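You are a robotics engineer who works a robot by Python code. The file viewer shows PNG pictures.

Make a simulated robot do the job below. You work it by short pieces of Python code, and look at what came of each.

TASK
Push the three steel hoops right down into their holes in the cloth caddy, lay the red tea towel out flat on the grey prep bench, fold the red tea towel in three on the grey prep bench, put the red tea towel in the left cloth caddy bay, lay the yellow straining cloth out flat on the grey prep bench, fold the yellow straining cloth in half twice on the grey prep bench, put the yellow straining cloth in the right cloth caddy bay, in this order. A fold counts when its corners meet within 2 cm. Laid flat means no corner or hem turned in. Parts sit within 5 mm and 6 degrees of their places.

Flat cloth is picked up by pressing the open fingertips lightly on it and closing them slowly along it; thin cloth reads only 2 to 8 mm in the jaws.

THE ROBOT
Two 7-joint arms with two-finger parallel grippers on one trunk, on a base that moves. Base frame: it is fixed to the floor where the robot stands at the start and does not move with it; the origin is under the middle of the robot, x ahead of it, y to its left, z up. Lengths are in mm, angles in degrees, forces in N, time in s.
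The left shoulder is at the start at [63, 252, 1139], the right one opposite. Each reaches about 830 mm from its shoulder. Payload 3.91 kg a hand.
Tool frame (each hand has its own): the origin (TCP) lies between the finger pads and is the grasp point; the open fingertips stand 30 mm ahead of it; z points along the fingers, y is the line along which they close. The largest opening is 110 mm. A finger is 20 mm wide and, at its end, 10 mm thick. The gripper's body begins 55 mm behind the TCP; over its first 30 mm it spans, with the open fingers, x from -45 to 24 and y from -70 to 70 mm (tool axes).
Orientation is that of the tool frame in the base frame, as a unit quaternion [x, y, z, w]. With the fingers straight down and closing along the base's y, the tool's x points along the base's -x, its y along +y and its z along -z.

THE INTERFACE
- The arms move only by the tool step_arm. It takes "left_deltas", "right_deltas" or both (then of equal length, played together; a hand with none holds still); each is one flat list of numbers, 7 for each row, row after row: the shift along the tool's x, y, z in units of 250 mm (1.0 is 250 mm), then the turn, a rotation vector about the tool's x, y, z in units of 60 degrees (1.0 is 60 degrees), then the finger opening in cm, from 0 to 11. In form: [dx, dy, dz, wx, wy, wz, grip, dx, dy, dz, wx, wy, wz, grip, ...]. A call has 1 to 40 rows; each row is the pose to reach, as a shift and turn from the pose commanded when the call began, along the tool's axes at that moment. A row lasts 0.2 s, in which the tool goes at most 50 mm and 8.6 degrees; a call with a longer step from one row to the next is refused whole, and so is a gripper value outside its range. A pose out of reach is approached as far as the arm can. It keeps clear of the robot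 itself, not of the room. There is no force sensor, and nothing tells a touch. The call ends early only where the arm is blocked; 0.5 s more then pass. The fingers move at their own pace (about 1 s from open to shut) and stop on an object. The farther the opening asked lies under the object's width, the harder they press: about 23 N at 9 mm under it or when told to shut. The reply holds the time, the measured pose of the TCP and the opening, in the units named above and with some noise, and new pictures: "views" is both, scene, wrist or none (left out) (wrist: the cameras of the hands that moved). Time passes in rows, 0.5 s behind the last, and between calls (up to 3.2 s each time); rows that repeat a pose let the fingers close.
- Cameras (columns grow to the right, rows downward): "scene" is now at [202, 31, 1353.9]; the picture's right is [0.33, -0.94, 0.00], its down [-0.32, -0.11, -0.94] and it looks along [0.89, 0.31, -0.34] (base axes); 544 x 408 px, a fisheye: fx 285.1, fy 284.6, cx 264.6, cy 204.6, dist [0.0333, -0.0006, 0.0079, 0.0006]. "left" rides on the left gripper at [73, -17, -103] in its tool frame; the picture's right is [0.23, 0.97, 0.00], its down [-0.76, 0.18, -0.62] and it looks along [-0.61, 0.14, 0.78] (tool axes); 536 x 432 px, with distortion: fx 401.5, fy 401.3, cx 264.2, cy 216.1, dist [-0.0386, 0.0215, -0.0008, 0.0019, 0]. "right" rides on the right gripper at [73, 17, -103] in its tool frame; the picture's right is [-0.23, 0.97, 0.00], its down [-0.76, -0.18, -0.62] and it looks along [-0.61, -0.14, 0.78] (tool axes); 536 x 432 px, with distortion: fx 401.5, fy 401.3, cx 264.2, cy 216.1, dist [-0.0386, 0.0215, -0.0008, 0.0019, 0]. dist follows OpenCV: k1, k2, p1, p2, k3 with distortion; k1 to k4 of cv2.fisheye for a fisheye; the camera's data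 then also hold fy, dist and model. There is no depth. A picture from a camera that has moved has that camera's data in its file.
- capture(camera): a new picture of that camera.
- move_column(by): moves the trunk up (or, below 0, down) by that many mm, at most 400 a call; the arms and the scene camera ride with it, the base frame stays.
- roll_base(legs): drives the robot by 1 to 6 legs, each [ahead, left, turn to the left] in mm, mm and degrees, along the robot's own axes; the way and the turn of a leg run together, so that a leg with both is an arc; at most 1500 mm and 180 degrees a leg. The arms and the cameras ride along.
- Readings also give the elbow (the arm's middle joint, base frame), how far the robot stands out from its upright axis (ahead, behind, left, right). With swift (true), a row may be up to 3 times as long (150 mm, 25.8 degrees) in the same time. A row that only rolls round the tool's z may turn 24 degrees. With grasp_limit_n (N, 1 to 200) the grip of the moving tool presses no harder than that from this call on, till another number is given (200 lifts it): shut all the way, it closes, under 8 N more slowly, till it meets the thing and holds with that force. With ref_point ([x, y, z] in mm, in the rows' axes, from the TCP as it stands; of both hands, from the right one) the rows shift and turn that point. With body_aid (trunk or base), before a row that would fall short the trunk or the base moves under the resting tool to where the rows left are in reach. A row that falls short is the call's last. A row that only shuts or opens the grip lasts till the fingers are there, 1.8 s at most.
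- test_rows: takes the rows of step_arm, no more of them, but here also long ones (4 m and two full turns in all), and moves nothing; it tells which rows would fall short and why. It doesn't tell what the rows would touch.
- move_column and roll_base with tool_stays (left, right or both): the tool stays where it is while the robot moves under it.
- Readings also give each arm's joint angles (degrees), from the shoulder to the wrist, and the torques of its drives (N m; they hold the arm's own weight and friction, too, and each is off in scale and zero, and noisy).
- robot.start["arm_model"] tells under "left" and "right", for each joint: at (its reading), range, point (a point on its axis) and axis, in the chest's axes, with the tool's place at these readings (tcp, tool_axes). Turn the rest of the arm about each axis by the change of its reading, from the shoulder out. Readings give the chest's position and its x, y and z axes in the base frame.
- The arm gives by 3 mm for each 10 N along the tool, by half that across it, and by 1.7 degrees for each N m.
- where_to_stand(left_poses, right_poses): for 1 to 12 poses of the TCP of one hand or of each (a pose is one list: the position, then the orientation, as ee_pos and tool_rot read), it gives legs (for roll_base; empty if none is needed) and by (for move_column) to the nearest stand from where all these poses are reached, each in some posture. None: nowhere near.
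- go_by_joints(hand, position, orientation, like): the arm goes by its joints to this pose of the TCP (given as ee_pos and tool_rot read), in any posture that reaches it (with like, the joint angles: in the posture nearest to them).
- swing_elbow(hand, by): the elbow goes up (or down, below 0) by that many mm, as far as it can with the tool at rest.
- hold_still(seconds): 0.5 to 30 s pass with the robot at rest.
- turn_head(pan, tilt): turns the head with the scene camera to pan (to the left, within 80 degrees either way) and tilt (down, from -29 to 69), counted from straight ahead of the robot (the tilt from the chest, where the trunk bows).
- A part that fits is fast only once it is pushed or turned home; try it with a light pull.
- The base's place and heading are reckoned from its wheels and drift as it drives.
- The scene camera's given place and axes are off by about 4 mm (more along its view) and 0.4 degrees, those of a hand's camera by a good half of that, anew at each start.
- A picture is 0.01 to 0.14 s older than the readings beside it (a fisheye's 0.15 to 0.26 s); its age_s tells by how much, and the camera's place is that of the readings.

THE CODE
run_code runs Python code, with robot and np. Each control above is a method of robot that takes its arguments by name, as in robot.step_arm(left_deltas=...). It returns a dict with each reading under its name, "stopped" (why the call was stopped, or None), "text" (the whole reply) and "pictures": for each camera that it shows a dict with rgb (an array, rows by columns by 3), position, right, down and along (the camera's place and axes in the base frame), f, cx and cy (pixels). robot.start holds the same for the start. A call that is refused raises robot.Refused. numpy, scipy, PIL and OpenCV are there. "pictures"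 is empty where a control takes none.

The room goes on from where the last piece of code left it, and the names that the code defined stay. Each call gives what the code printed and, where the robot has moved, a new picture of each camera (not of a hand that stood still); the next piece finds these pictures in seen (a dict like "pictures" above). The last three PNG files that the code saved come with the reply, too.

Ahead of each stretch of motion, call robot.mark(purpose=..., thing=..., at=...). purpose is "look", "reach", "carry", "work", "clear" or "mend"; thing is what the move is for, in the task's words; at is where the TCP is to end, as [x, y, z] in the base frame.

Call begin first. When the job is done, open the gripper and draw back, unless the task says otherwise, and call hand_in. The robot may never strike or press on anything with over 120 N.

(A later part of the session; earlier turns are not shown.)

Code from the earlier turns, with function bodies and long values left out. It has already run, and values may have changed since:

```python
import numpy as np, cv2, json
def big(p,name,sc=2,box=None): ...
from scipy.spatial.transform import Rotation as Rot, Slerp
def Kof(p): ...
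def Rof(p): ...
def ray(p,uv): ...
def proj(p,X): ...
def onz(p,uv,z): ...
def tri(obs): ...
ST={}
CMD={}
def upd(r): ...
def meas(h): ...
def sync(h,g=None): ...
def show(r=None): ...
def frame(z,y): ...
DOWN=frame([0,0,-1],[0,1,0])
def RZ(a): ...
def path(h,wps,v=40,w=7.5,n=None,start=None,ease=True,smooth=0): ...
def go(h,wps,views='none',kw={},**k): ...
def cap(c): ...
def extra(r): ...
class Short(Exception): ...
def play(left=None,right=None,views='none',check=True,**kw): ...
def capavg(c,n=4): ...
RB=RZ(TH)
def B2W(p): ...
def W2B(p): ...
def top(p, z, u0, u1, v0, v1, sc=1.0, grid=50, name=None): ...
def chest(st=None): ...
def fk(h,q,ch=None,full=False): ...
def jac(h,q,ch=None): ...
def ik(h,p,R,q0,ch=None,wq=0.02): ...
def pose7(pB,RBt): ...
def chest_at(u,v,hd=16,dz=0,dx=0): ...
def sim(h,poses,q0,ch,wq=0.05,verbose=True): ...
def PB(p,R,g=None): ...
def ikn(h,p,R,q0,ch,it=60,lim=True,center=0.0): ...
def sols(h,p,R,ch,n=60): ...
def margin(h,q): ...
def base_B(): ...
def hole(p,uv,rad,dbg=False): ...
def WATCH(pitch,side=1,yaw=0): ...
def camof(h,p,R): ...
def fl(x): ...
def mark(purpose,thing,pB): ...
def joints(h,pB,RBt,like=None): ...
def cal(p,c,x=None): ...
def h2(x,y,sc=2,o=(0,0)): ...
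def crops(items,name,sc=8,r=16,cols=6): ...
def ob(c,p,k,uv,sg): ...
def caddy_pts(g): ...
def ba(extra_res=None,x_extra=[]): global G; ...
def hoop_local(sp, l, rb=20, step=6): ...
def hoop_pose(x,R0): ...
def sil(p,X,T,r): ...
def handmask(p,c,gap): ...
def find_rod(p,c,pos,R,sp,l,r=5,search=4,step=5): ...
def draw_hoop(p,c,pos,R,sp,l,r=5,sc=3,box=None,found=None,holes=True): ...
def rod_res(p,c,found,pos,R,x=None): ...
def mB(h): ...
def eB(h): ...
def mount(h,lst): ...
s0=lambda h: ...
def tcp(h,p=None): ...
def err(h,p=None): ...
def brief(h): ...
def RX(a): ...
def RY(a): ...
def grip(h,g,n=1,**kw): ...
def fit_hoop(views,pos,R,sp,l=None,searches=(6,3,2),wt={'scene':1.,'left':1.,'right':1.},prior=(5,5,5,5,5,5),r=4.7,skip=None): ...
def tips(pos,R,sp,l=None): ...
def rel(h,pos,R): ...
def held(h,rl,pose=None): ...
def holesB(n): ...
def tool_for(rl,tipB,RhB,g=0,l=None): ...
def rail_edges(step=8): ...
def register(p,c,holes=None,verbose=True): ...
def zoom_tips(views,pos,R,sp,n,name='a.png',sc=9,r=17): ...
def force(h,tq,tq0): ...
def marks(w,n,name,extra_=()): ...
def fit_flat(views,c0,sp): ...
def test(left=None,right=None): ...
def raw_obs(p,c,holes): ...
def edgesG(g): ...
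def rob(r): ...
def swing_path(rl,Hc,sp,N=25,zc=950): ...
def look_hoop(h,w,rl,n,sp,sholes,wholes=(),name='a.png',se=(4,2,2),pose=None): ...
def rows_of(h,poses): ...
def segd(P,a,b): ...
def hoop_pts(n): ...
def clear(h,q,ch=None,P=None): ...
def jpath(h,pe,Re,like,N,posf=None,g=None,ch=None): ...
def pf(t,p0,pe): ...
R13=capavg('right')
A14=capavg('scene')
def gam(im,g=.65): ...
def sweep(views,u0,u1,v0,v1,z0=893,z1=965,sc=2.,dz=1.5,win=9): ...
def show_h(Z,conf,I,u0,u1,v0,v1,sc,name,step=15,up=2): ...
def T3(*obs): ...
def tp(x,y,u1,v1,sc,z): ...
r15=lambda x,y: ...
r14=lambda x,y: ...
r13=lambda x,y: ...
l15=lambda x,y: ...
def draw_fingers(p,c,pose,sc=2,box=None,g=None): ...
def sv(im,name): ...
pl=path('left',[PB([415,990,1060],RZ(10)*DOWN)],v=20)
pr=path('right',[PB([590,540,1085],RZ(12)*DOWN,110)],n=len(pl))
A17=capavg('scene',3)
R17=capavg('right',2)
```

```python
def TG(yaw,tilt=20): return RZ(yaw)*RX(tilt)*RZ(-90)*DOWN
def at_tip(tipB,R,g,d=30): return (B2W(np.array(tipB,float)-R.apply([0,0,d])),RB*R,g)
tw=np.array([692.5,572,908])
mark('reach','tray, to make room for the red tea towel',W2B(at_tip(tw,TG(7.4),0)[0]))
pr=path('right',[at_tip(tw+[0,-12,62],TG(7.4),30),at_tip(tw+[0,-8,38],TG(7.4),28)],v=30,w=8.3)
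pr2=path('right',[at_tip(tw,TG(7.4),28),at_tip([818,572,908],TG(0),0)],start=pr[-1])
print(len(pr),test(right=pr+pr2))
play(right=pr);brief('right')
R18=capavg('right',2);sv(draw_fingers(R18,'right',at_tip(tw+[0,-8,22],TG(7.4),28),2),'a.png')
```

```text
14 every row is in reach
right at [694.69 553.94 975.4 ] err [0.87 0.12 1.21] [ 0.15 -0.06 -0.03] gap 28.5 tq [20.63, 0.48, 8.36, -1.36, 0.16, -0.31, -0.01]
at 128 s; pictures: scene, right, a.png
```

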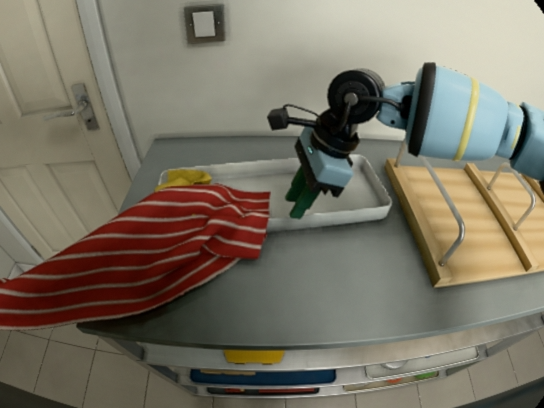

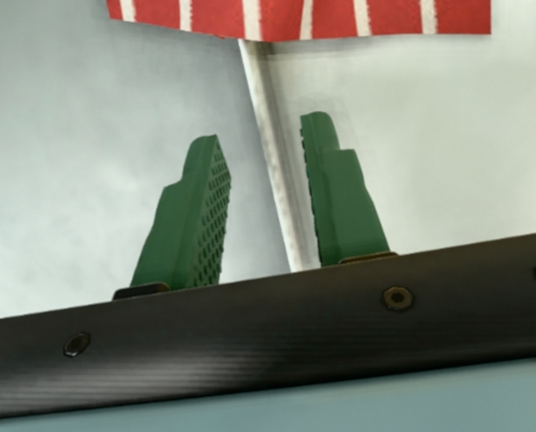

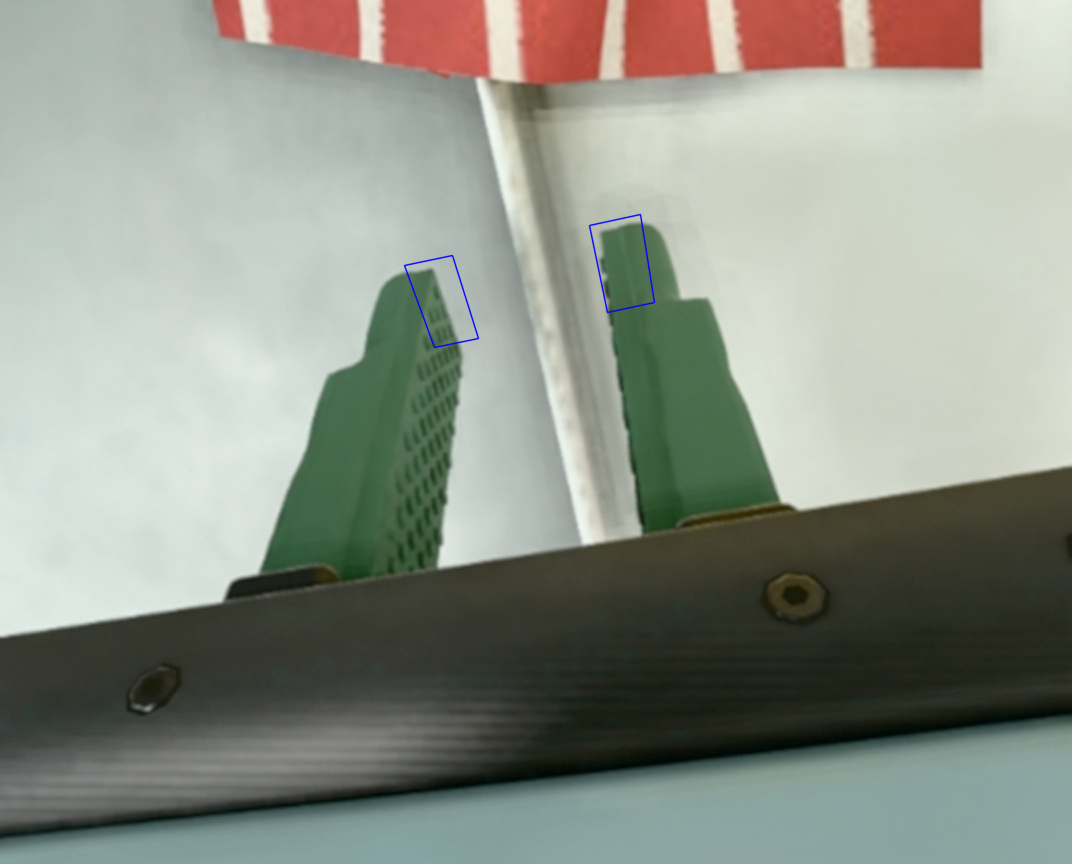

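```python
tw=np.array([692.,572,908])
play(right=path('right',[at_tip(tw,TG(7.4),24)],n=3,ease=False)+[at_tip(tw,TG(7.4),g) for g in(12,0)]);brief('right');tq0=ST['right_joint torques']
mark('work','tray, to make room for the red tea towel',W2B(at_tip([818,572,908],TG(0),0)[0]))
play(right=[at_tip(tw+[d,0,0],TG(7.4),0) for d in(2.5,5)]);brief('right');print(force('right',ST['right_joint torques'],tq0))
```

```text
right at [694.49 560.07 938.28] err [ 1.16 -1.75  2.09] [0.06 0.06 0.11] gap 2.8 tq [20.95, 0.36, 8.35, -1.26, 0.14, -0.25, 0.09]
right at [699.03 560.98 937.37] err [ 0.71 -0.84  1.18] [0.07 0.06 0.14] gap 2.8 tq [20.56, 0.38, 7.35, -1.16, -0.06, -0.31, 0.06]
(array([-1.01, -0.25, -1.7 ]), array([-0.17, -0.46, -0.19]))
at 131 s; pictures: scene, right
```

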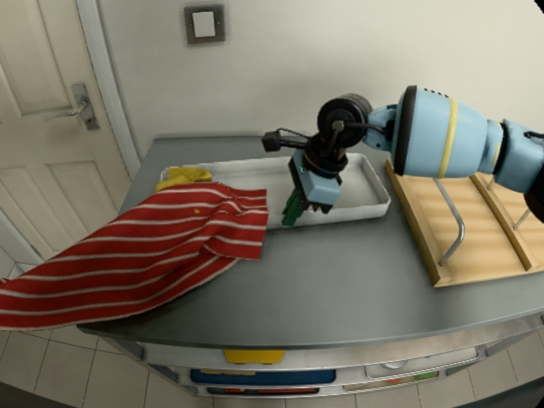

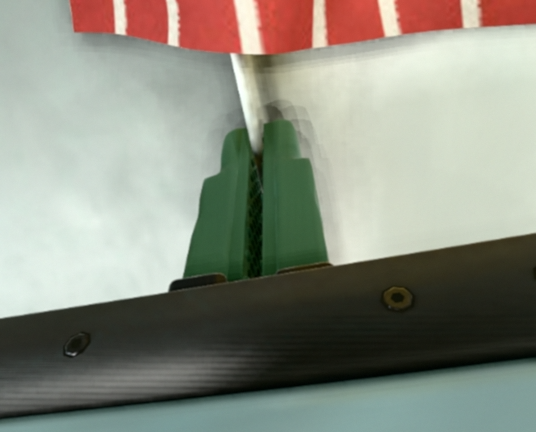

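```python
play(right=path('right',[at_tip([820,580,908],TG(0),0)],v=16));brief('right')
A19=capavg('scene',3);R19=capavg('right',2);big(A19,'a.png',3,(0,110,400,360));big(R19,'b.png',2)
top(cal(A19,'scene'),894,430,1060,300,1000,1.5,name='c.png');
```

```text
right at [820.84 571.08 938.52] err [0.84 1.34 2.32] [0.17 0.03 0.33] gap 2.8 tq [23.1, 0.6, 4.93, -0.6, 0.22, -0.27, 0.05]
at 134 s; pictures: scene, right, a.png, b.png, c.png
```

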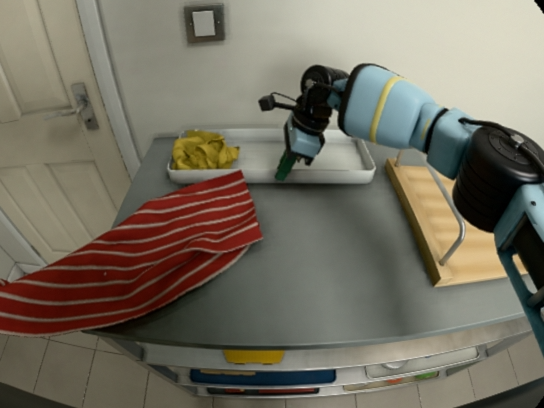

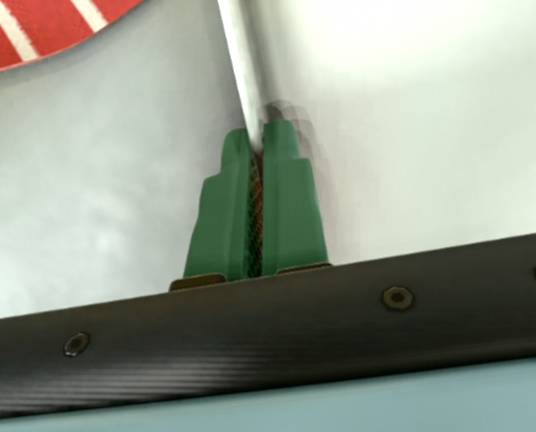

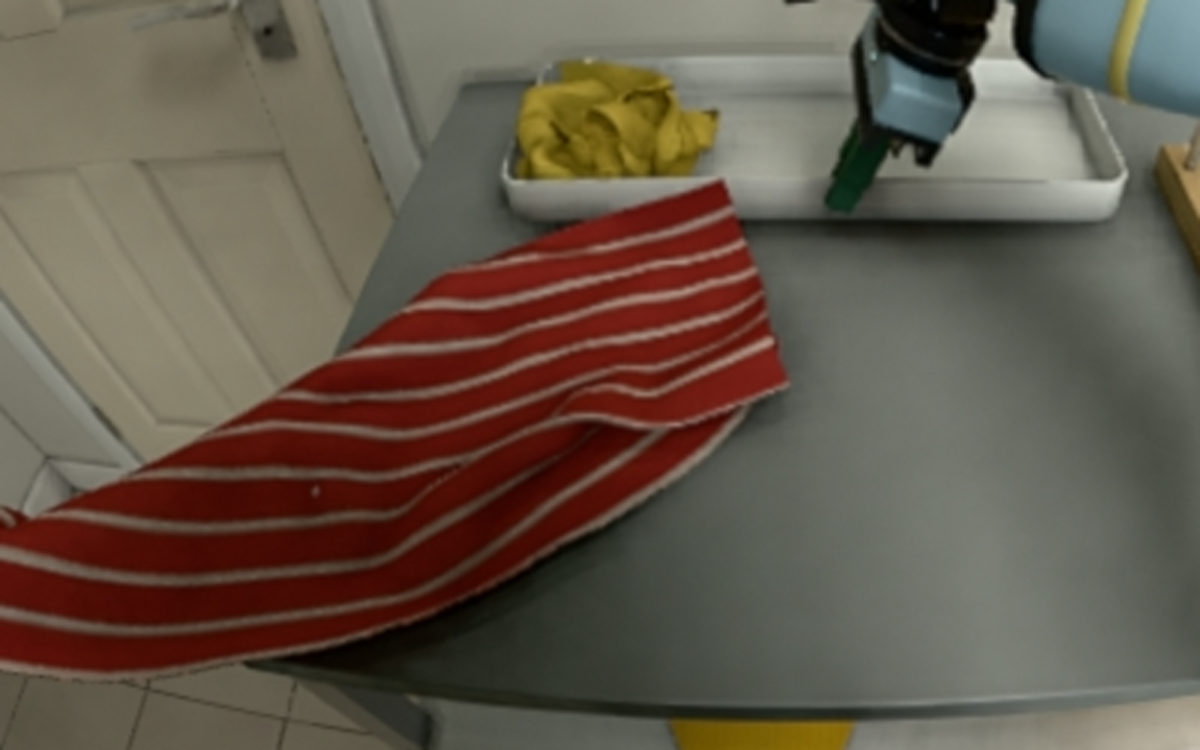

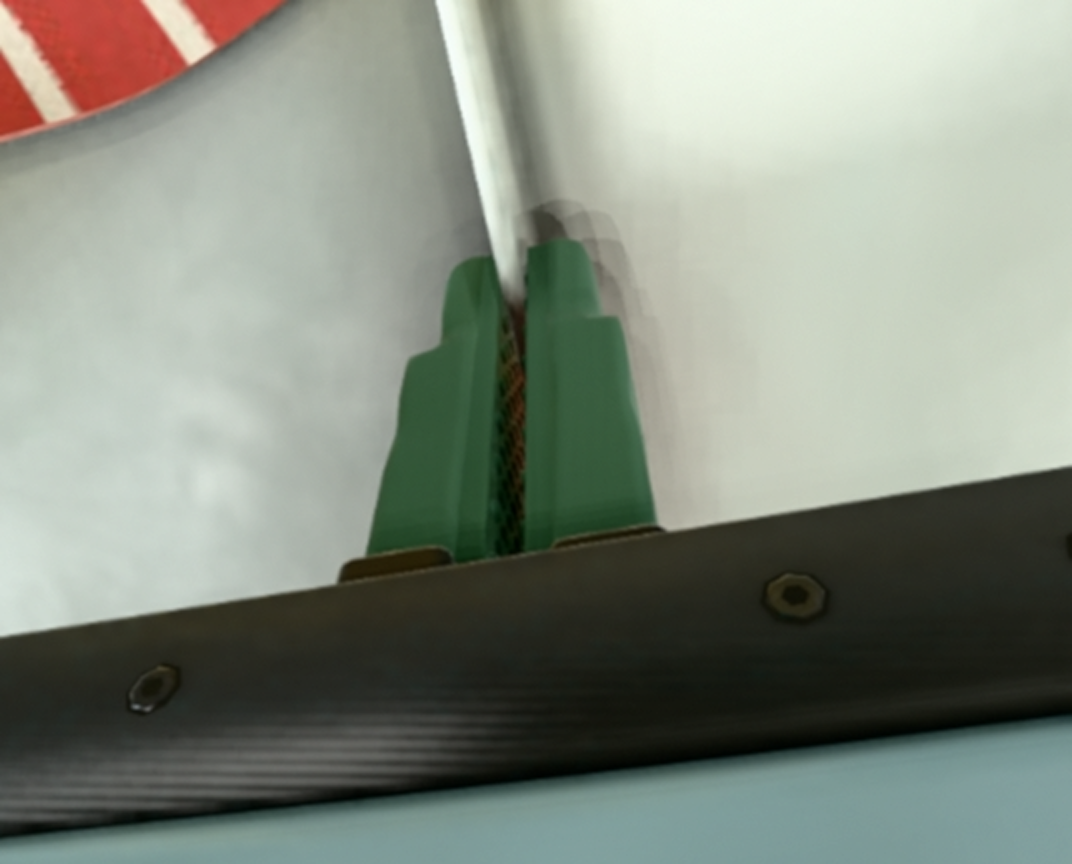

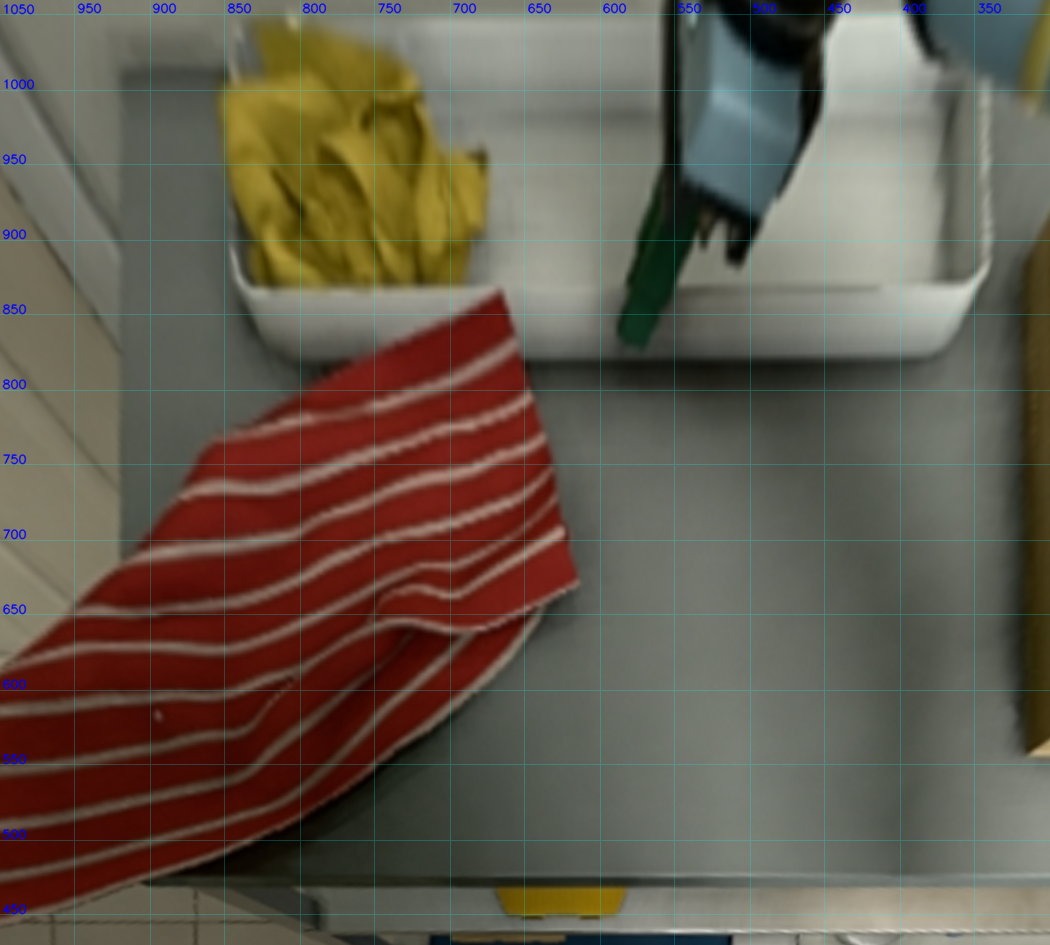

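```python
mark('clear','tray',[820,560,990])
p,Rt,_=CMD['right']
play(right=[(p,Rt,14),(p,Rt,22),(p+B2W([-2,-6,18]),Rt,24),(p+B2W([-6,-14,42]),Rt,26)])
mark('reach','red tea towel',[640,600,1000])
Rg=RZ(-5)*DOWN
pr=path('right',[PB([740,575,1010],RZ(-50)*RX(8)*DOWN,40),PB([640,605,1000],Rg,60)],v=30,w=8,smooth=1)
play(right=pr);brief('right')
R20=capavg('right',3);A20=capavg('scene',3);big(R20,'a.png',2)
top(cal(R20,'right'),896,580,760,560,760,5,name='b.png',grid=20);
```

```text
right at [ 641.14  603.77 1000.23] err [ 1.14 -1.23  0.23] [-0.17  0.17  0.03] gap 59.4 tq [20.46, 0.99, 7.55, -1.7, 0.05, -0.03, 0.04]
at 139 s; pictures: scene, right, a.png, b.png
```

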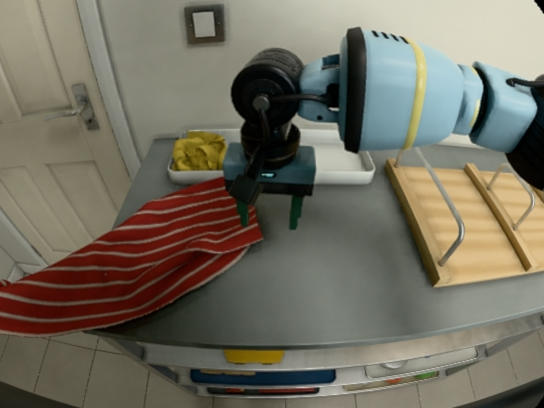

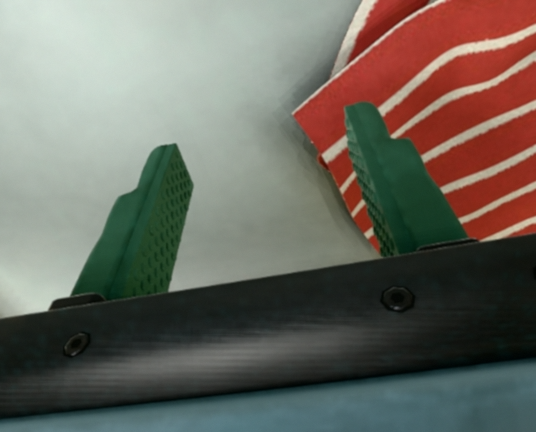

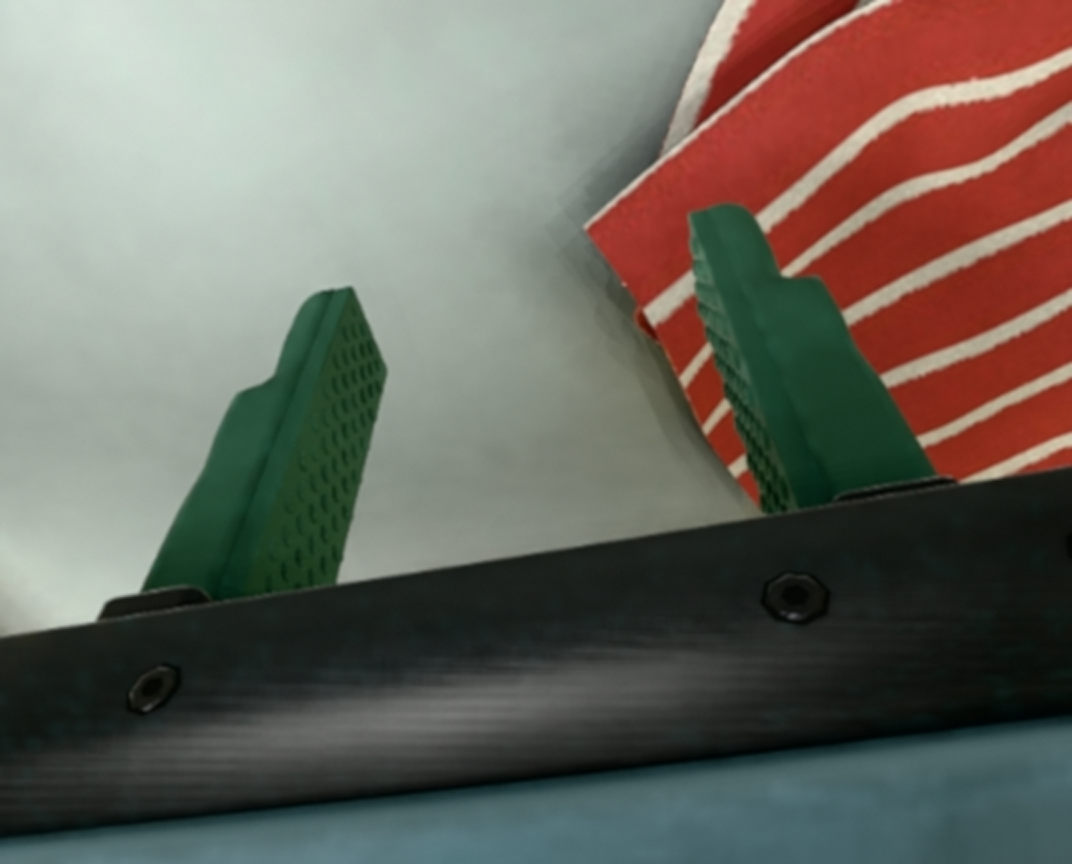

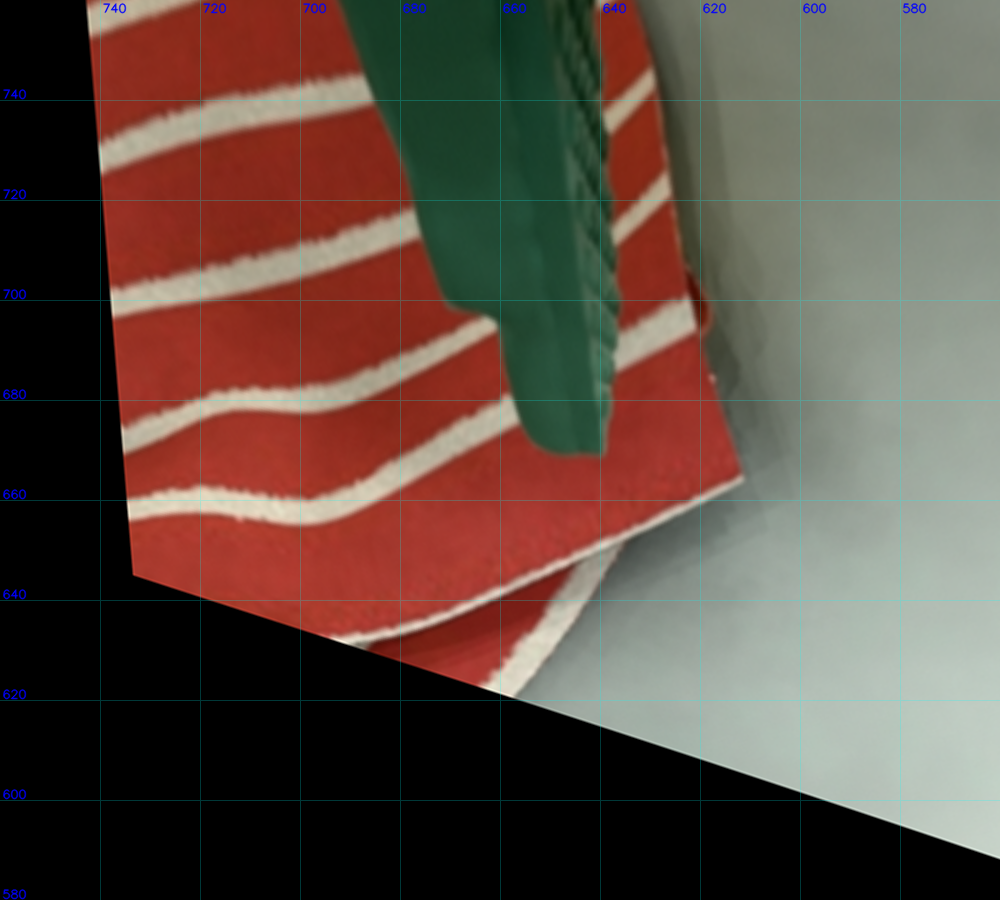

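```python
mark('work','red tea towel',[725,632,934])
Rg=RZ(10)*DOWN
pr=path('right',[PB([622,622,955],Rg,4),PB([630,624,932],Rg,4)],v=25)+[PB([u,624+(u-630)*.1,z],Rg,4) for u,z in((642,931.5),(657,931.5),(672,932),(687,934),(702,937),(717,941),(730,946))]
pr+=path('right',[PB([722,628,975],Rg,20),PB([672,610,990],Rg,50)],start=pr[-1],v=25,smooth=1)
play(right=pr);brief('right')
R21=capavg('right',3);A21=capavg('scene',3);big(R21,'a.png',2)
top(cal(R21,'right'),894,600,780,560,760,5,name='b.png',grid=20);
```

```text
right at [673.74 606.68 990.48] err [ 1.74 -3.32  0.48] [-0.06 -0.31  0.27] gap 49.7 tq [20.53, 0.68, 7.71, -1.88, 0.15, 0.1, 0.02]
at 143 s; pictures: scene, right, a.png, b.png
```

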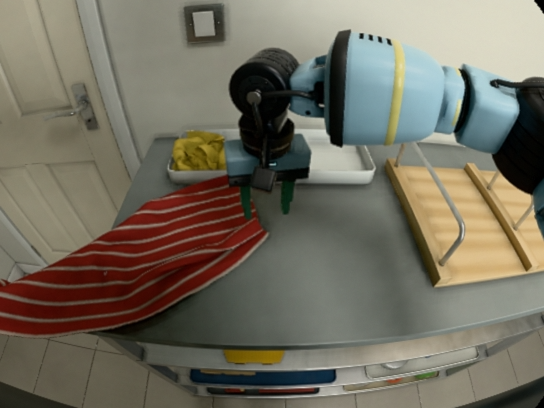

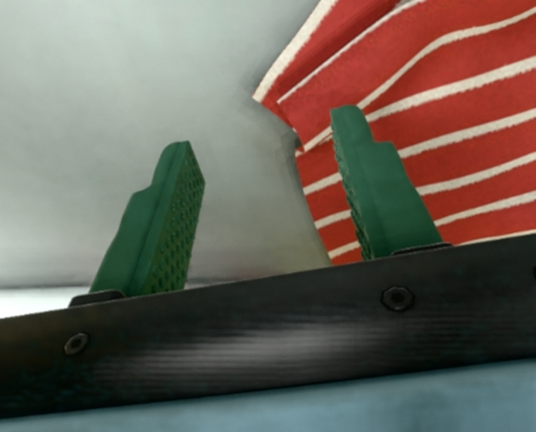

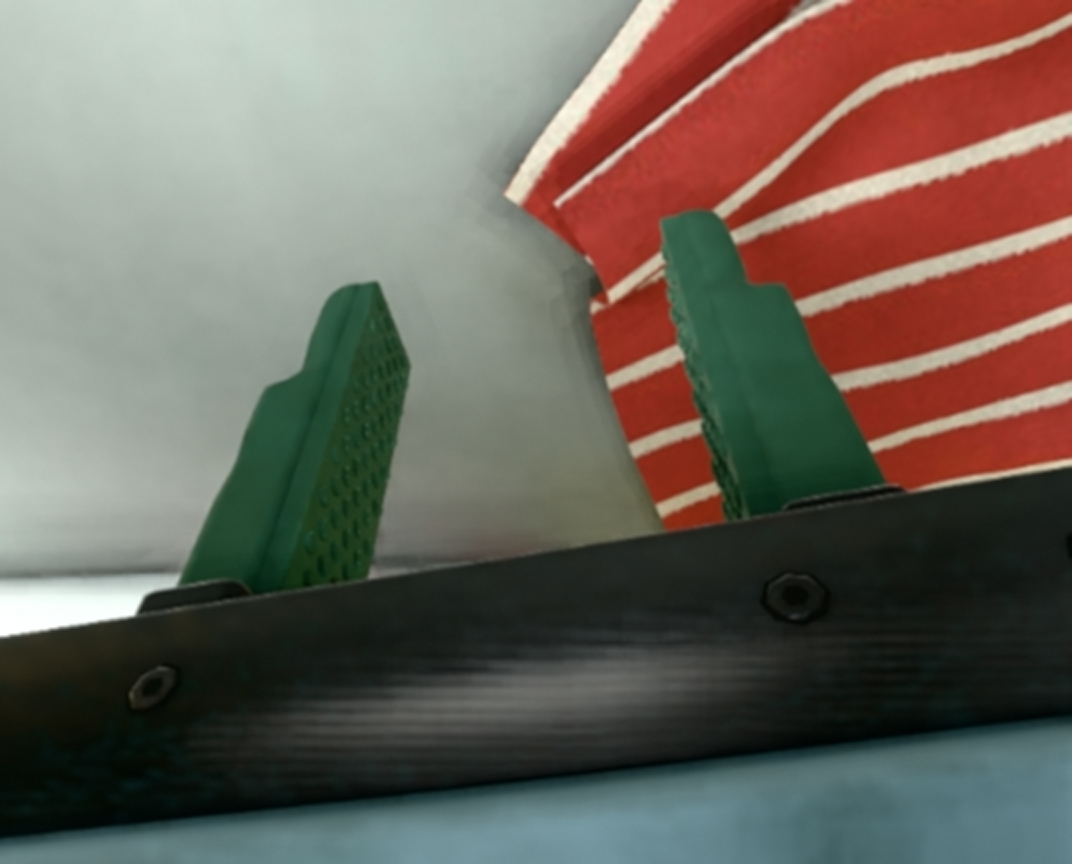

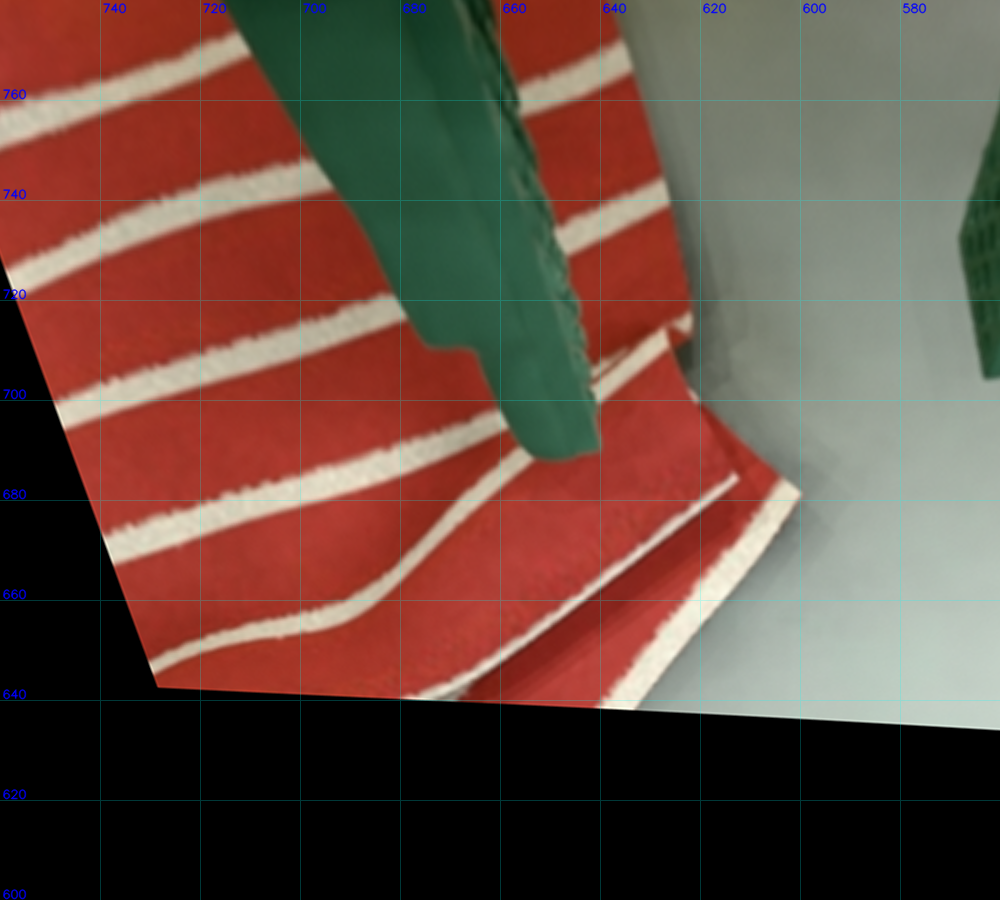

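```python
def pinch_pose(pt,yaw,tilt=0,ztip=892,g=26,lean=0):
    # tilt>0: the finger on the tool's -y side is lower ; lean: about the closing axis
    R=RZ(yaw)*RX(tilt)*RY(-lean)*DOWN
    return at_tip([pt[0],pt[1],ztip],R,g)
print(np.round((RZ(0)*RX(3)*DOWN).apply([0,-13,30]),2),np.round((RZ(0)*RX(3)*DOWN).apply([0,13,30]),2),np.round((RY(-20)*DOWN).apply([0,0,1]),2))
C=np.array([681,600.]);d=np.array([-.78,.62]);e=np.array([.62,.78])
Pc=C+11*d+7*e
mark('reach','red tea towel',list(Pc)+[922])
tq0=ST['right_joint torques']
pr=path('right',[pinch_pose(Pc-32*e,-38.5,3,925),pinch_pose(Pc-30*e,-38.5,3,902)],v=22,w=8)
pr+=[pinch_pose(Pc+k*e,-38.5,3,z) for k,z in((-20,901),(-9,901),(0,900),(0,895),(0,891))]
play(right=pr);brief('right');print(force('right',ST['right_joint torques'],tq0))
Ra=capavg('right',2);big(Ra,'a.png',3,(100,0,440,280))
```

```text
[  0.   -11.41 -30.64] [  0.    14.55 -29.28] [ 0.34  0.   -0.94]
right at [675.54 610.34 922.76] err [-0.24 -0.71  1.8 ] [-0.03  0.06  0.01] gap 25.8 tq [20.67, 1.71, 7.54, -0.96, -0.08, -0.12, 0.06]
(array([-5.7 , -5.4 , -0.04]), array([ 1.15, -1.39, -0.06]))
at 146 s; pictures: scene, right, a.png
```

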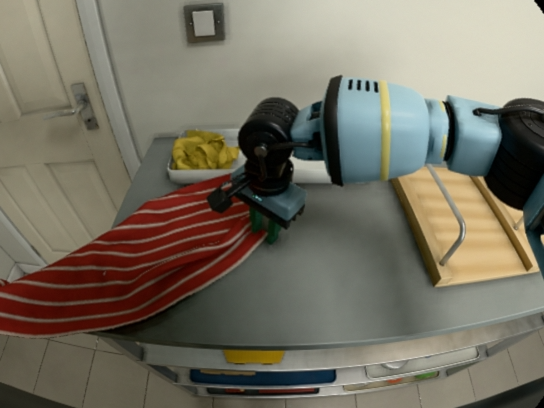

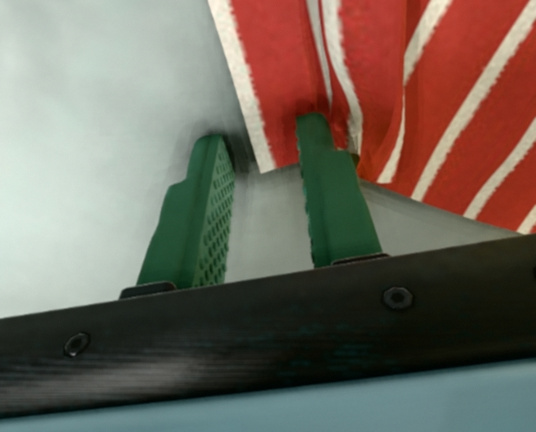

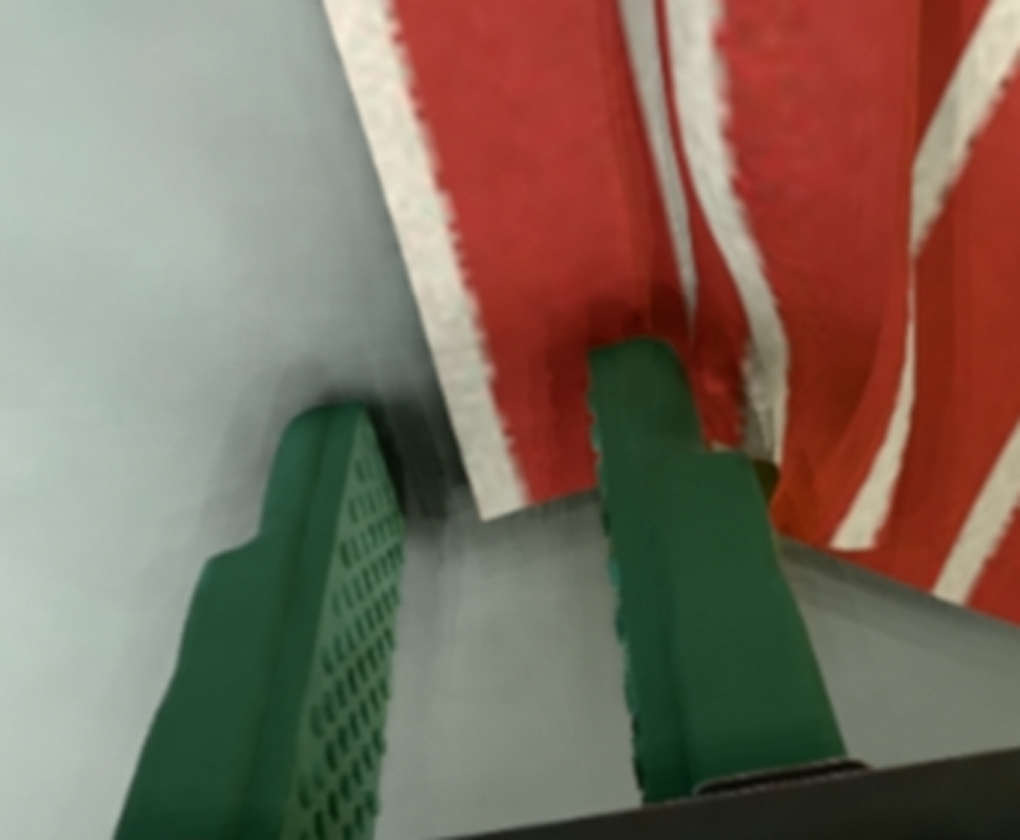

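```python
play(right=[pinch_pose(Pc,-38.5,3,889.8,g) for g in(26,22,18,14,10,6,3,0,0)]);brief('right')
Ra=capavg('right',2);big(Ra,'a.png',3,(100,0,440,280))
```

```text
right at [675.93 608.93 923.  ] err [ 0.15 -2.12  3.24] [ 0.07 -0.1  -0.08] gap 1.7 tq [19.52, 0.92, 6.76, -1.2, 0.01, -0.13, 0.06]
at 148 s; pictures: scene, right, a.png
```

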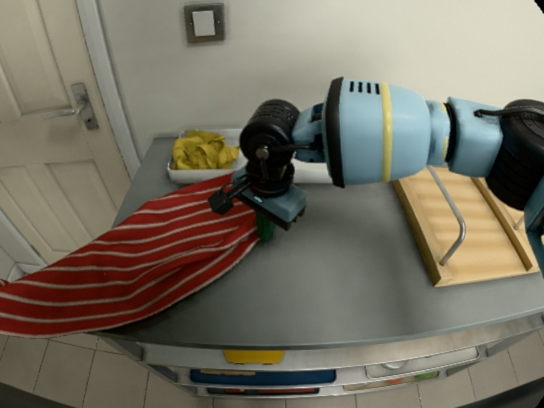

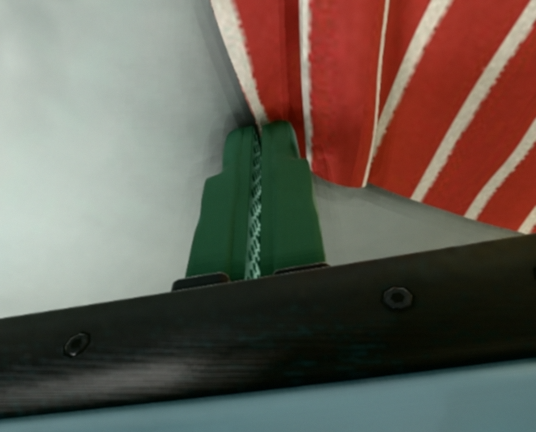

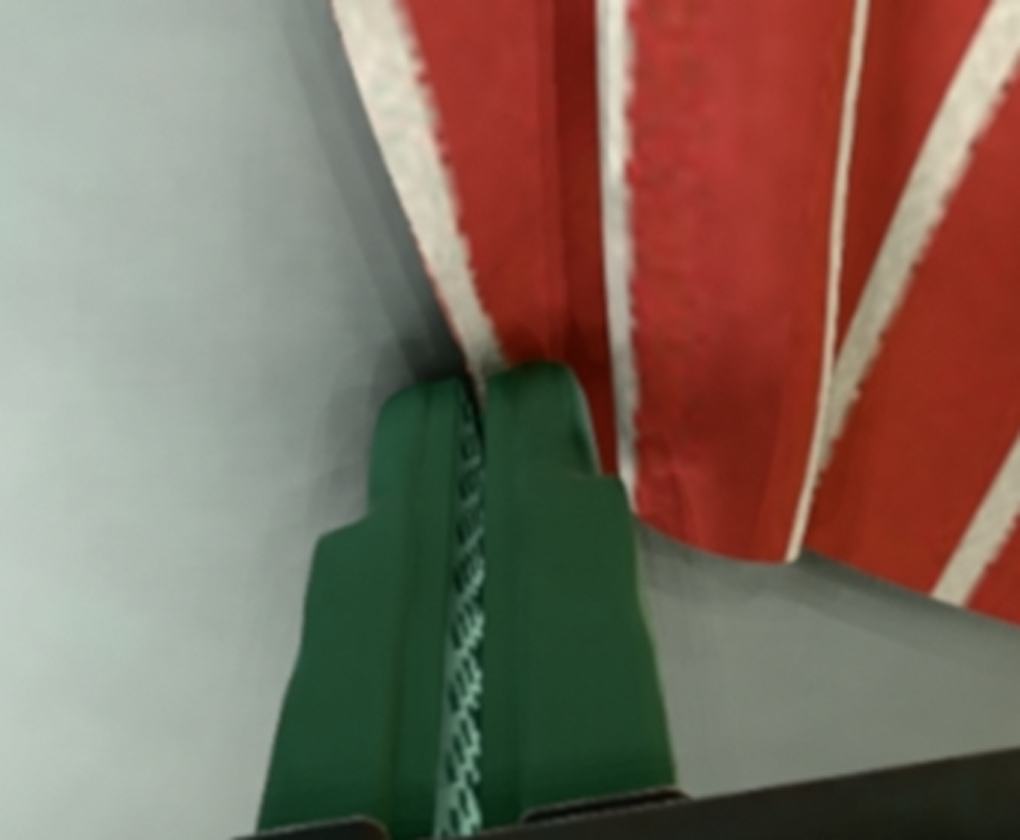

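```python
def tipB(h):
    p,R,_=CMD[h];return W2B(p+R.apply([0,0,30]))
print(tipB('left'),tipB('right'),np.linalg.norm(tipB('left')-tipB('right')))
def two(lw,rw,n,smooth=1,ease=True):
    # equal time per leg for both hands; lw,rw lists of poses, n list of rows per leg
    L=[];R_=[];sl,sr=tuple(CMD['left']),tuple(CMD['right'])
    for a,b,k in zip(lw,rw,n):
        L+=path('left',[a],n=k,start=L[-1] if L else sl,ease=False);R_+=path('right',[b],n=k,start=R_[-1] if R_ else sr,ease=False)
    out=[]
    for X,s_ in((L,sl),(R_,sr)):
        if ease:
            X=[(s_[0]+(X[0][0]-s_[0])*.35,s_[1]*Rot.from_rotvec((s_[1].inv()*X[0][1]).as_rotvec()*.35),s_[2])]+X[:-1]+[(X[-1][0]+(X[-2][0]-X[-1][0])*.3,X[-1][1],X[-1][2]),X[-1]]
        for _ in range(smooth):
            ps=[s_[0]]+[o[0] for o in X];X=[((ps[i]+2*ps[i+1]+ps[i+2])/4,o[1],o[2]) if i<len(X)-1 else o for i,o in enumerate(X)]
        out.append(X)
    return out
def tipd(L,R_): return np.array([np.linalg.norm(a[0]+a[1].apply([0,0,30])-b[0]-b[1].apply([0,0,30])) for a,b in zip(L,R_)]).round(0)
def OL(pitch=0,yaw=0): return RY(-pitch)*RZ(yaw)*DOWN
lw=[at_tip([440,965,1050],OL(0,8),0),at_tip([540,890,1170],OL(8,3),0),at_tip([680,850,1245],OL(20),0)]
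rw=[at_tip([660,570,970],OL(0,-50),0),at_tip([640,440,1140],OL(8,-78),0),at_tip([680,385,1245],OL(20,-90),0)]
L,R_=two(lw,rw,[4,8,7]);print(tipd(L,R_))
mark('work','red tea towel',[680,385,1270])
play(left=L,right=R_);show()
A22=capavg('scene',3);big(A22,'a.png',2)
```

```text
[ 415.  990. 1030.] [676.76 612.28 889.8 ] 480.46512464485926
[478. 474. 468. 463. 460. 457. 456. 455. 455. 456. 457. 459. 461. 461. 460. 460. 461. 462. 463. 464. 465.]
left [ 409.7 1001.8 1269.7] z [0.331, 0.093, -0.939] y [-0.279, 0.96, -0.003] gap 1.8 err [ 0.2   0.12 -3.49] rerr 0.3
   q [147.4, 42.0, -78.8, 91.5, 99.2, -108.1, 51.9] tq [21.59, -3.22, 5.83, -1.09, -0.42, 0.53, 0.16] elb [138.9, 1143.9, 1283.3]
right [ 537.4  553.9 1272.9] z [0.327, 0.097, -0.94] y [0.903, 0.263, 0.341] gap 0.0 err [-0.27 -0.79 -0.29] rerr 0.3
   q [159.1, 39.8, -95.5, 90.8, -72.2, 98.9, -38.7] tq [15.91, -3.82, 6.09, -3.1, -0.29, -0.22, 0.09] elb [363.0, 275.9, 1328.2]
t 152.5 stopped None base [-14.6, 627.6, 16.1] chest [29.5, 640.9, 1151.1] trunk [-405.0, 109.0] out [543.0, 289.0, 526.0, 513.0]
at 153 s; pictures: scene, right, left, a.png
```

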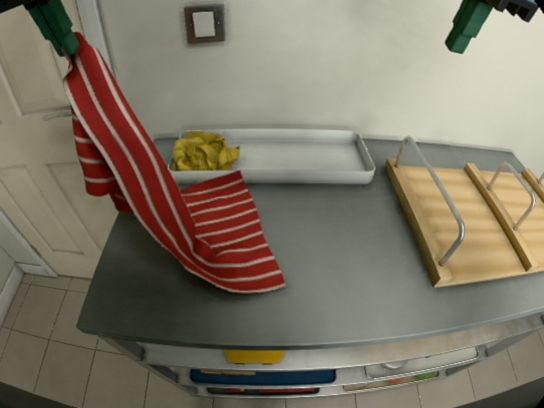

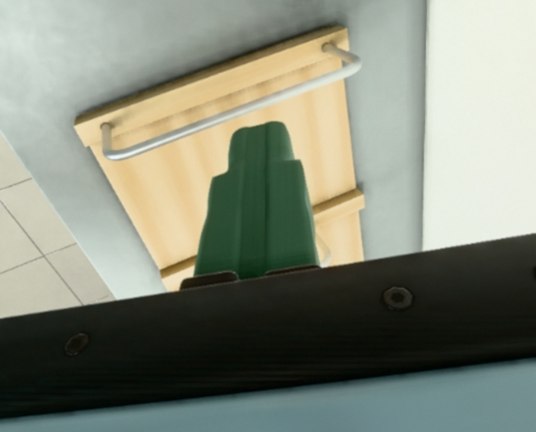

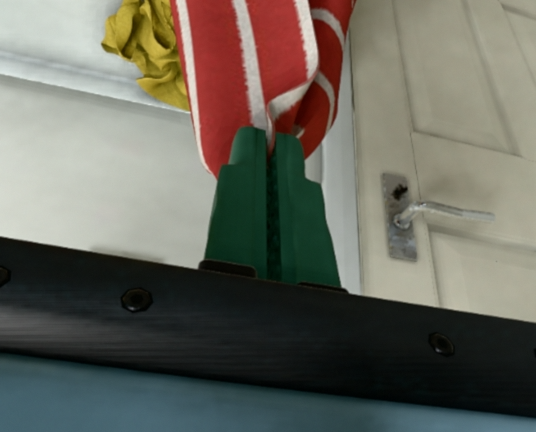

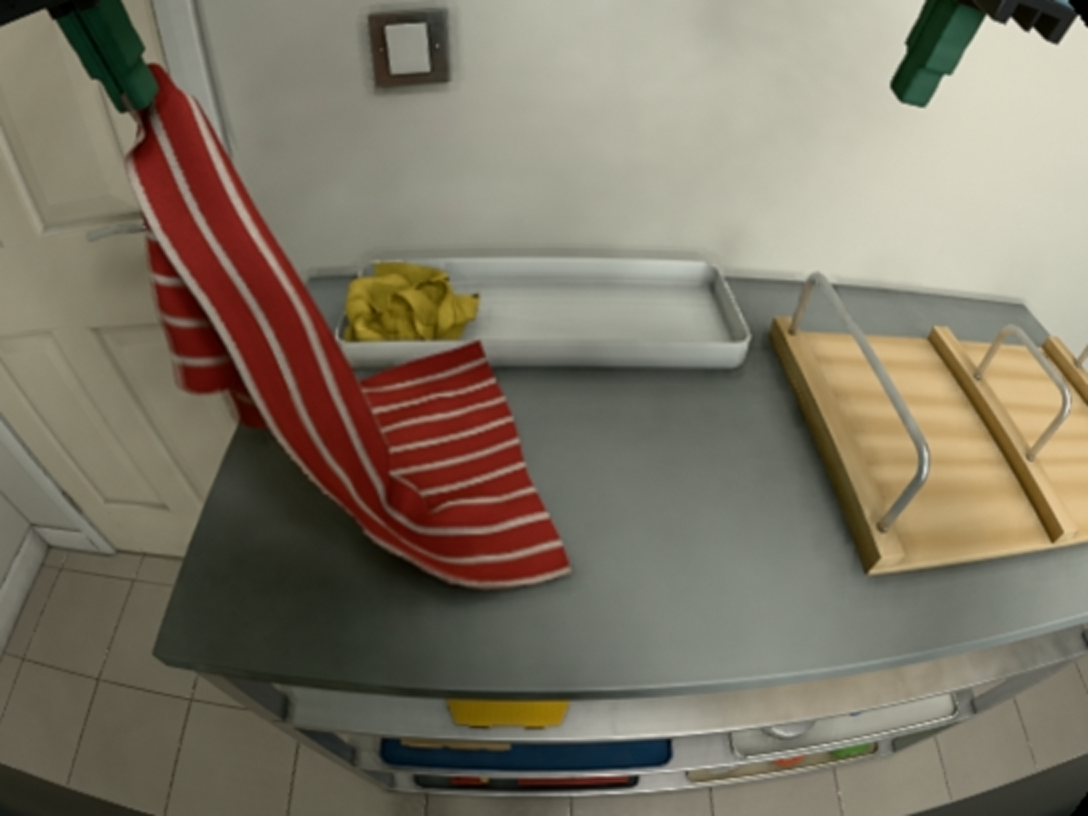

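```python
big(A22,'b.png',8,(200,150,290,220))
mark('mend','red tea towel',[690,590,1040])
pr=path('right',[PB([700,590,1040],OL(0,-20),70)],v=35,w=8)
play(right=pr);brief('right')
R23=capavg('right',3);big(R23,'a.png',2)
```

```text
right at [ 704.04  586.65 1041.88] err [ 4.04 -3.35  1.88] [-0.09  0.15  0.07] gap 70.0 tq [22.07, 1.56, 7.64, -1.53, 0.04, -0.1, 0.01]
at 157 s; pictures: scene, right, b.png, a.png
```

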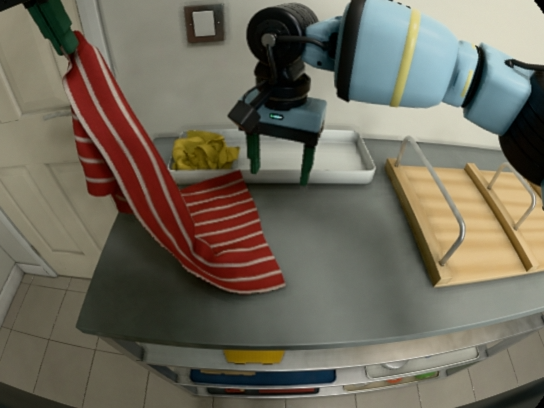

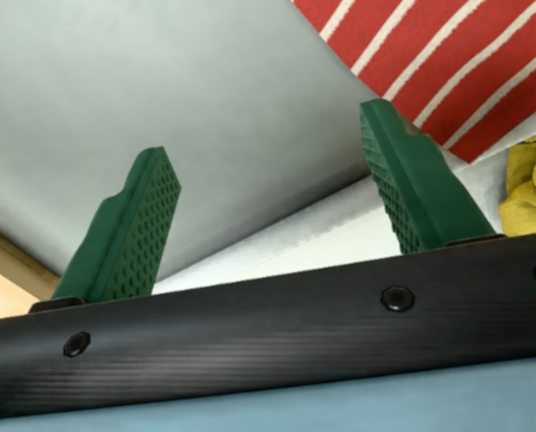

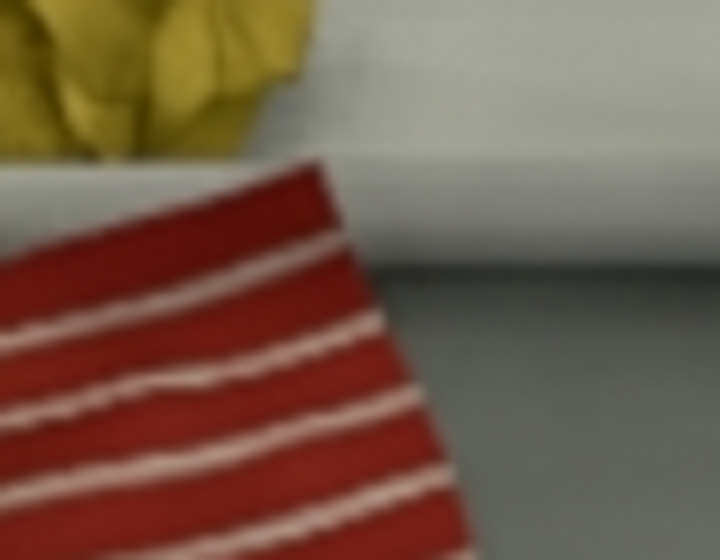

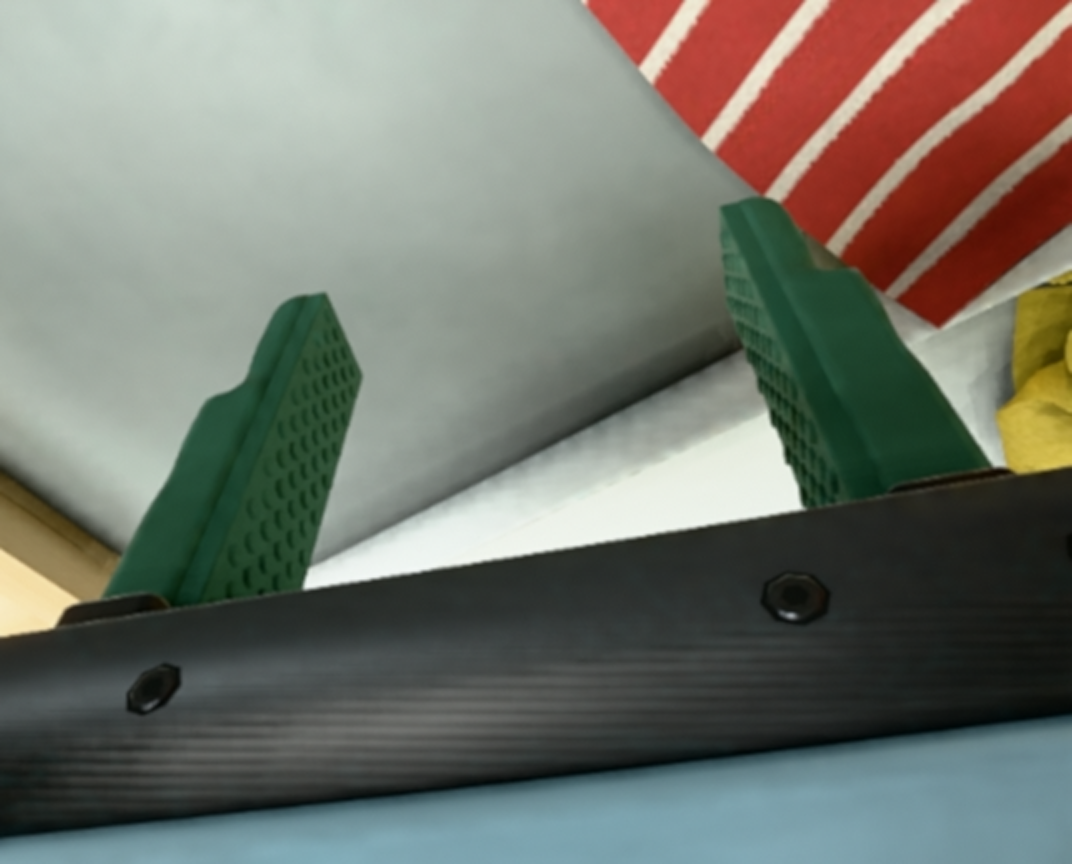

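```python
a=cal(A22,'scene');Cs=W2B(onz(a,[h2(570,572),h2(490,588),h2(548,515)],894));print(Cs)
C=Cs[0][:2];d=Cs[1][:2]-C;d/=np.linalg.norm(d);yaw=np.degrees(np.arctan2(-d[0],d[1]));print(yaw)
e=np.array([d[1],-d[0]])
mark('mend','red tea towel',list(C+26*d+12*e)+[922])
pr=path('right',[pinch_pose(C+26*d+12*e,yaw,0,945,42)],v=30,w=8)
play(right=pr);brief('right')
R24=capavg('right',3)
sv(draw_fingers(R24,'right',pinch_pose(C+26*d+12*e,yaw,0,894,42),2),'a.png')
top(cal(R24,'right'),894,540,700,530,730,5,name='b.png',grid=20);
```

```text
[[574.18 577.61 894.  ]
 [559.56 641.32 894.  ]
 [629.63 594.34 894.  ]]
12.926796639568764
right at [580.87 604.02 974.39] err [ 0.81 -1.62 -0.61] [ 0.04 -0.33  0.24] gap 41.9 tq [18.03, 0.64, 8.22, -1.27, 0.1, 0.09, -0.01]
at 158 s; pictures: scene, right, a.png, b.png
```

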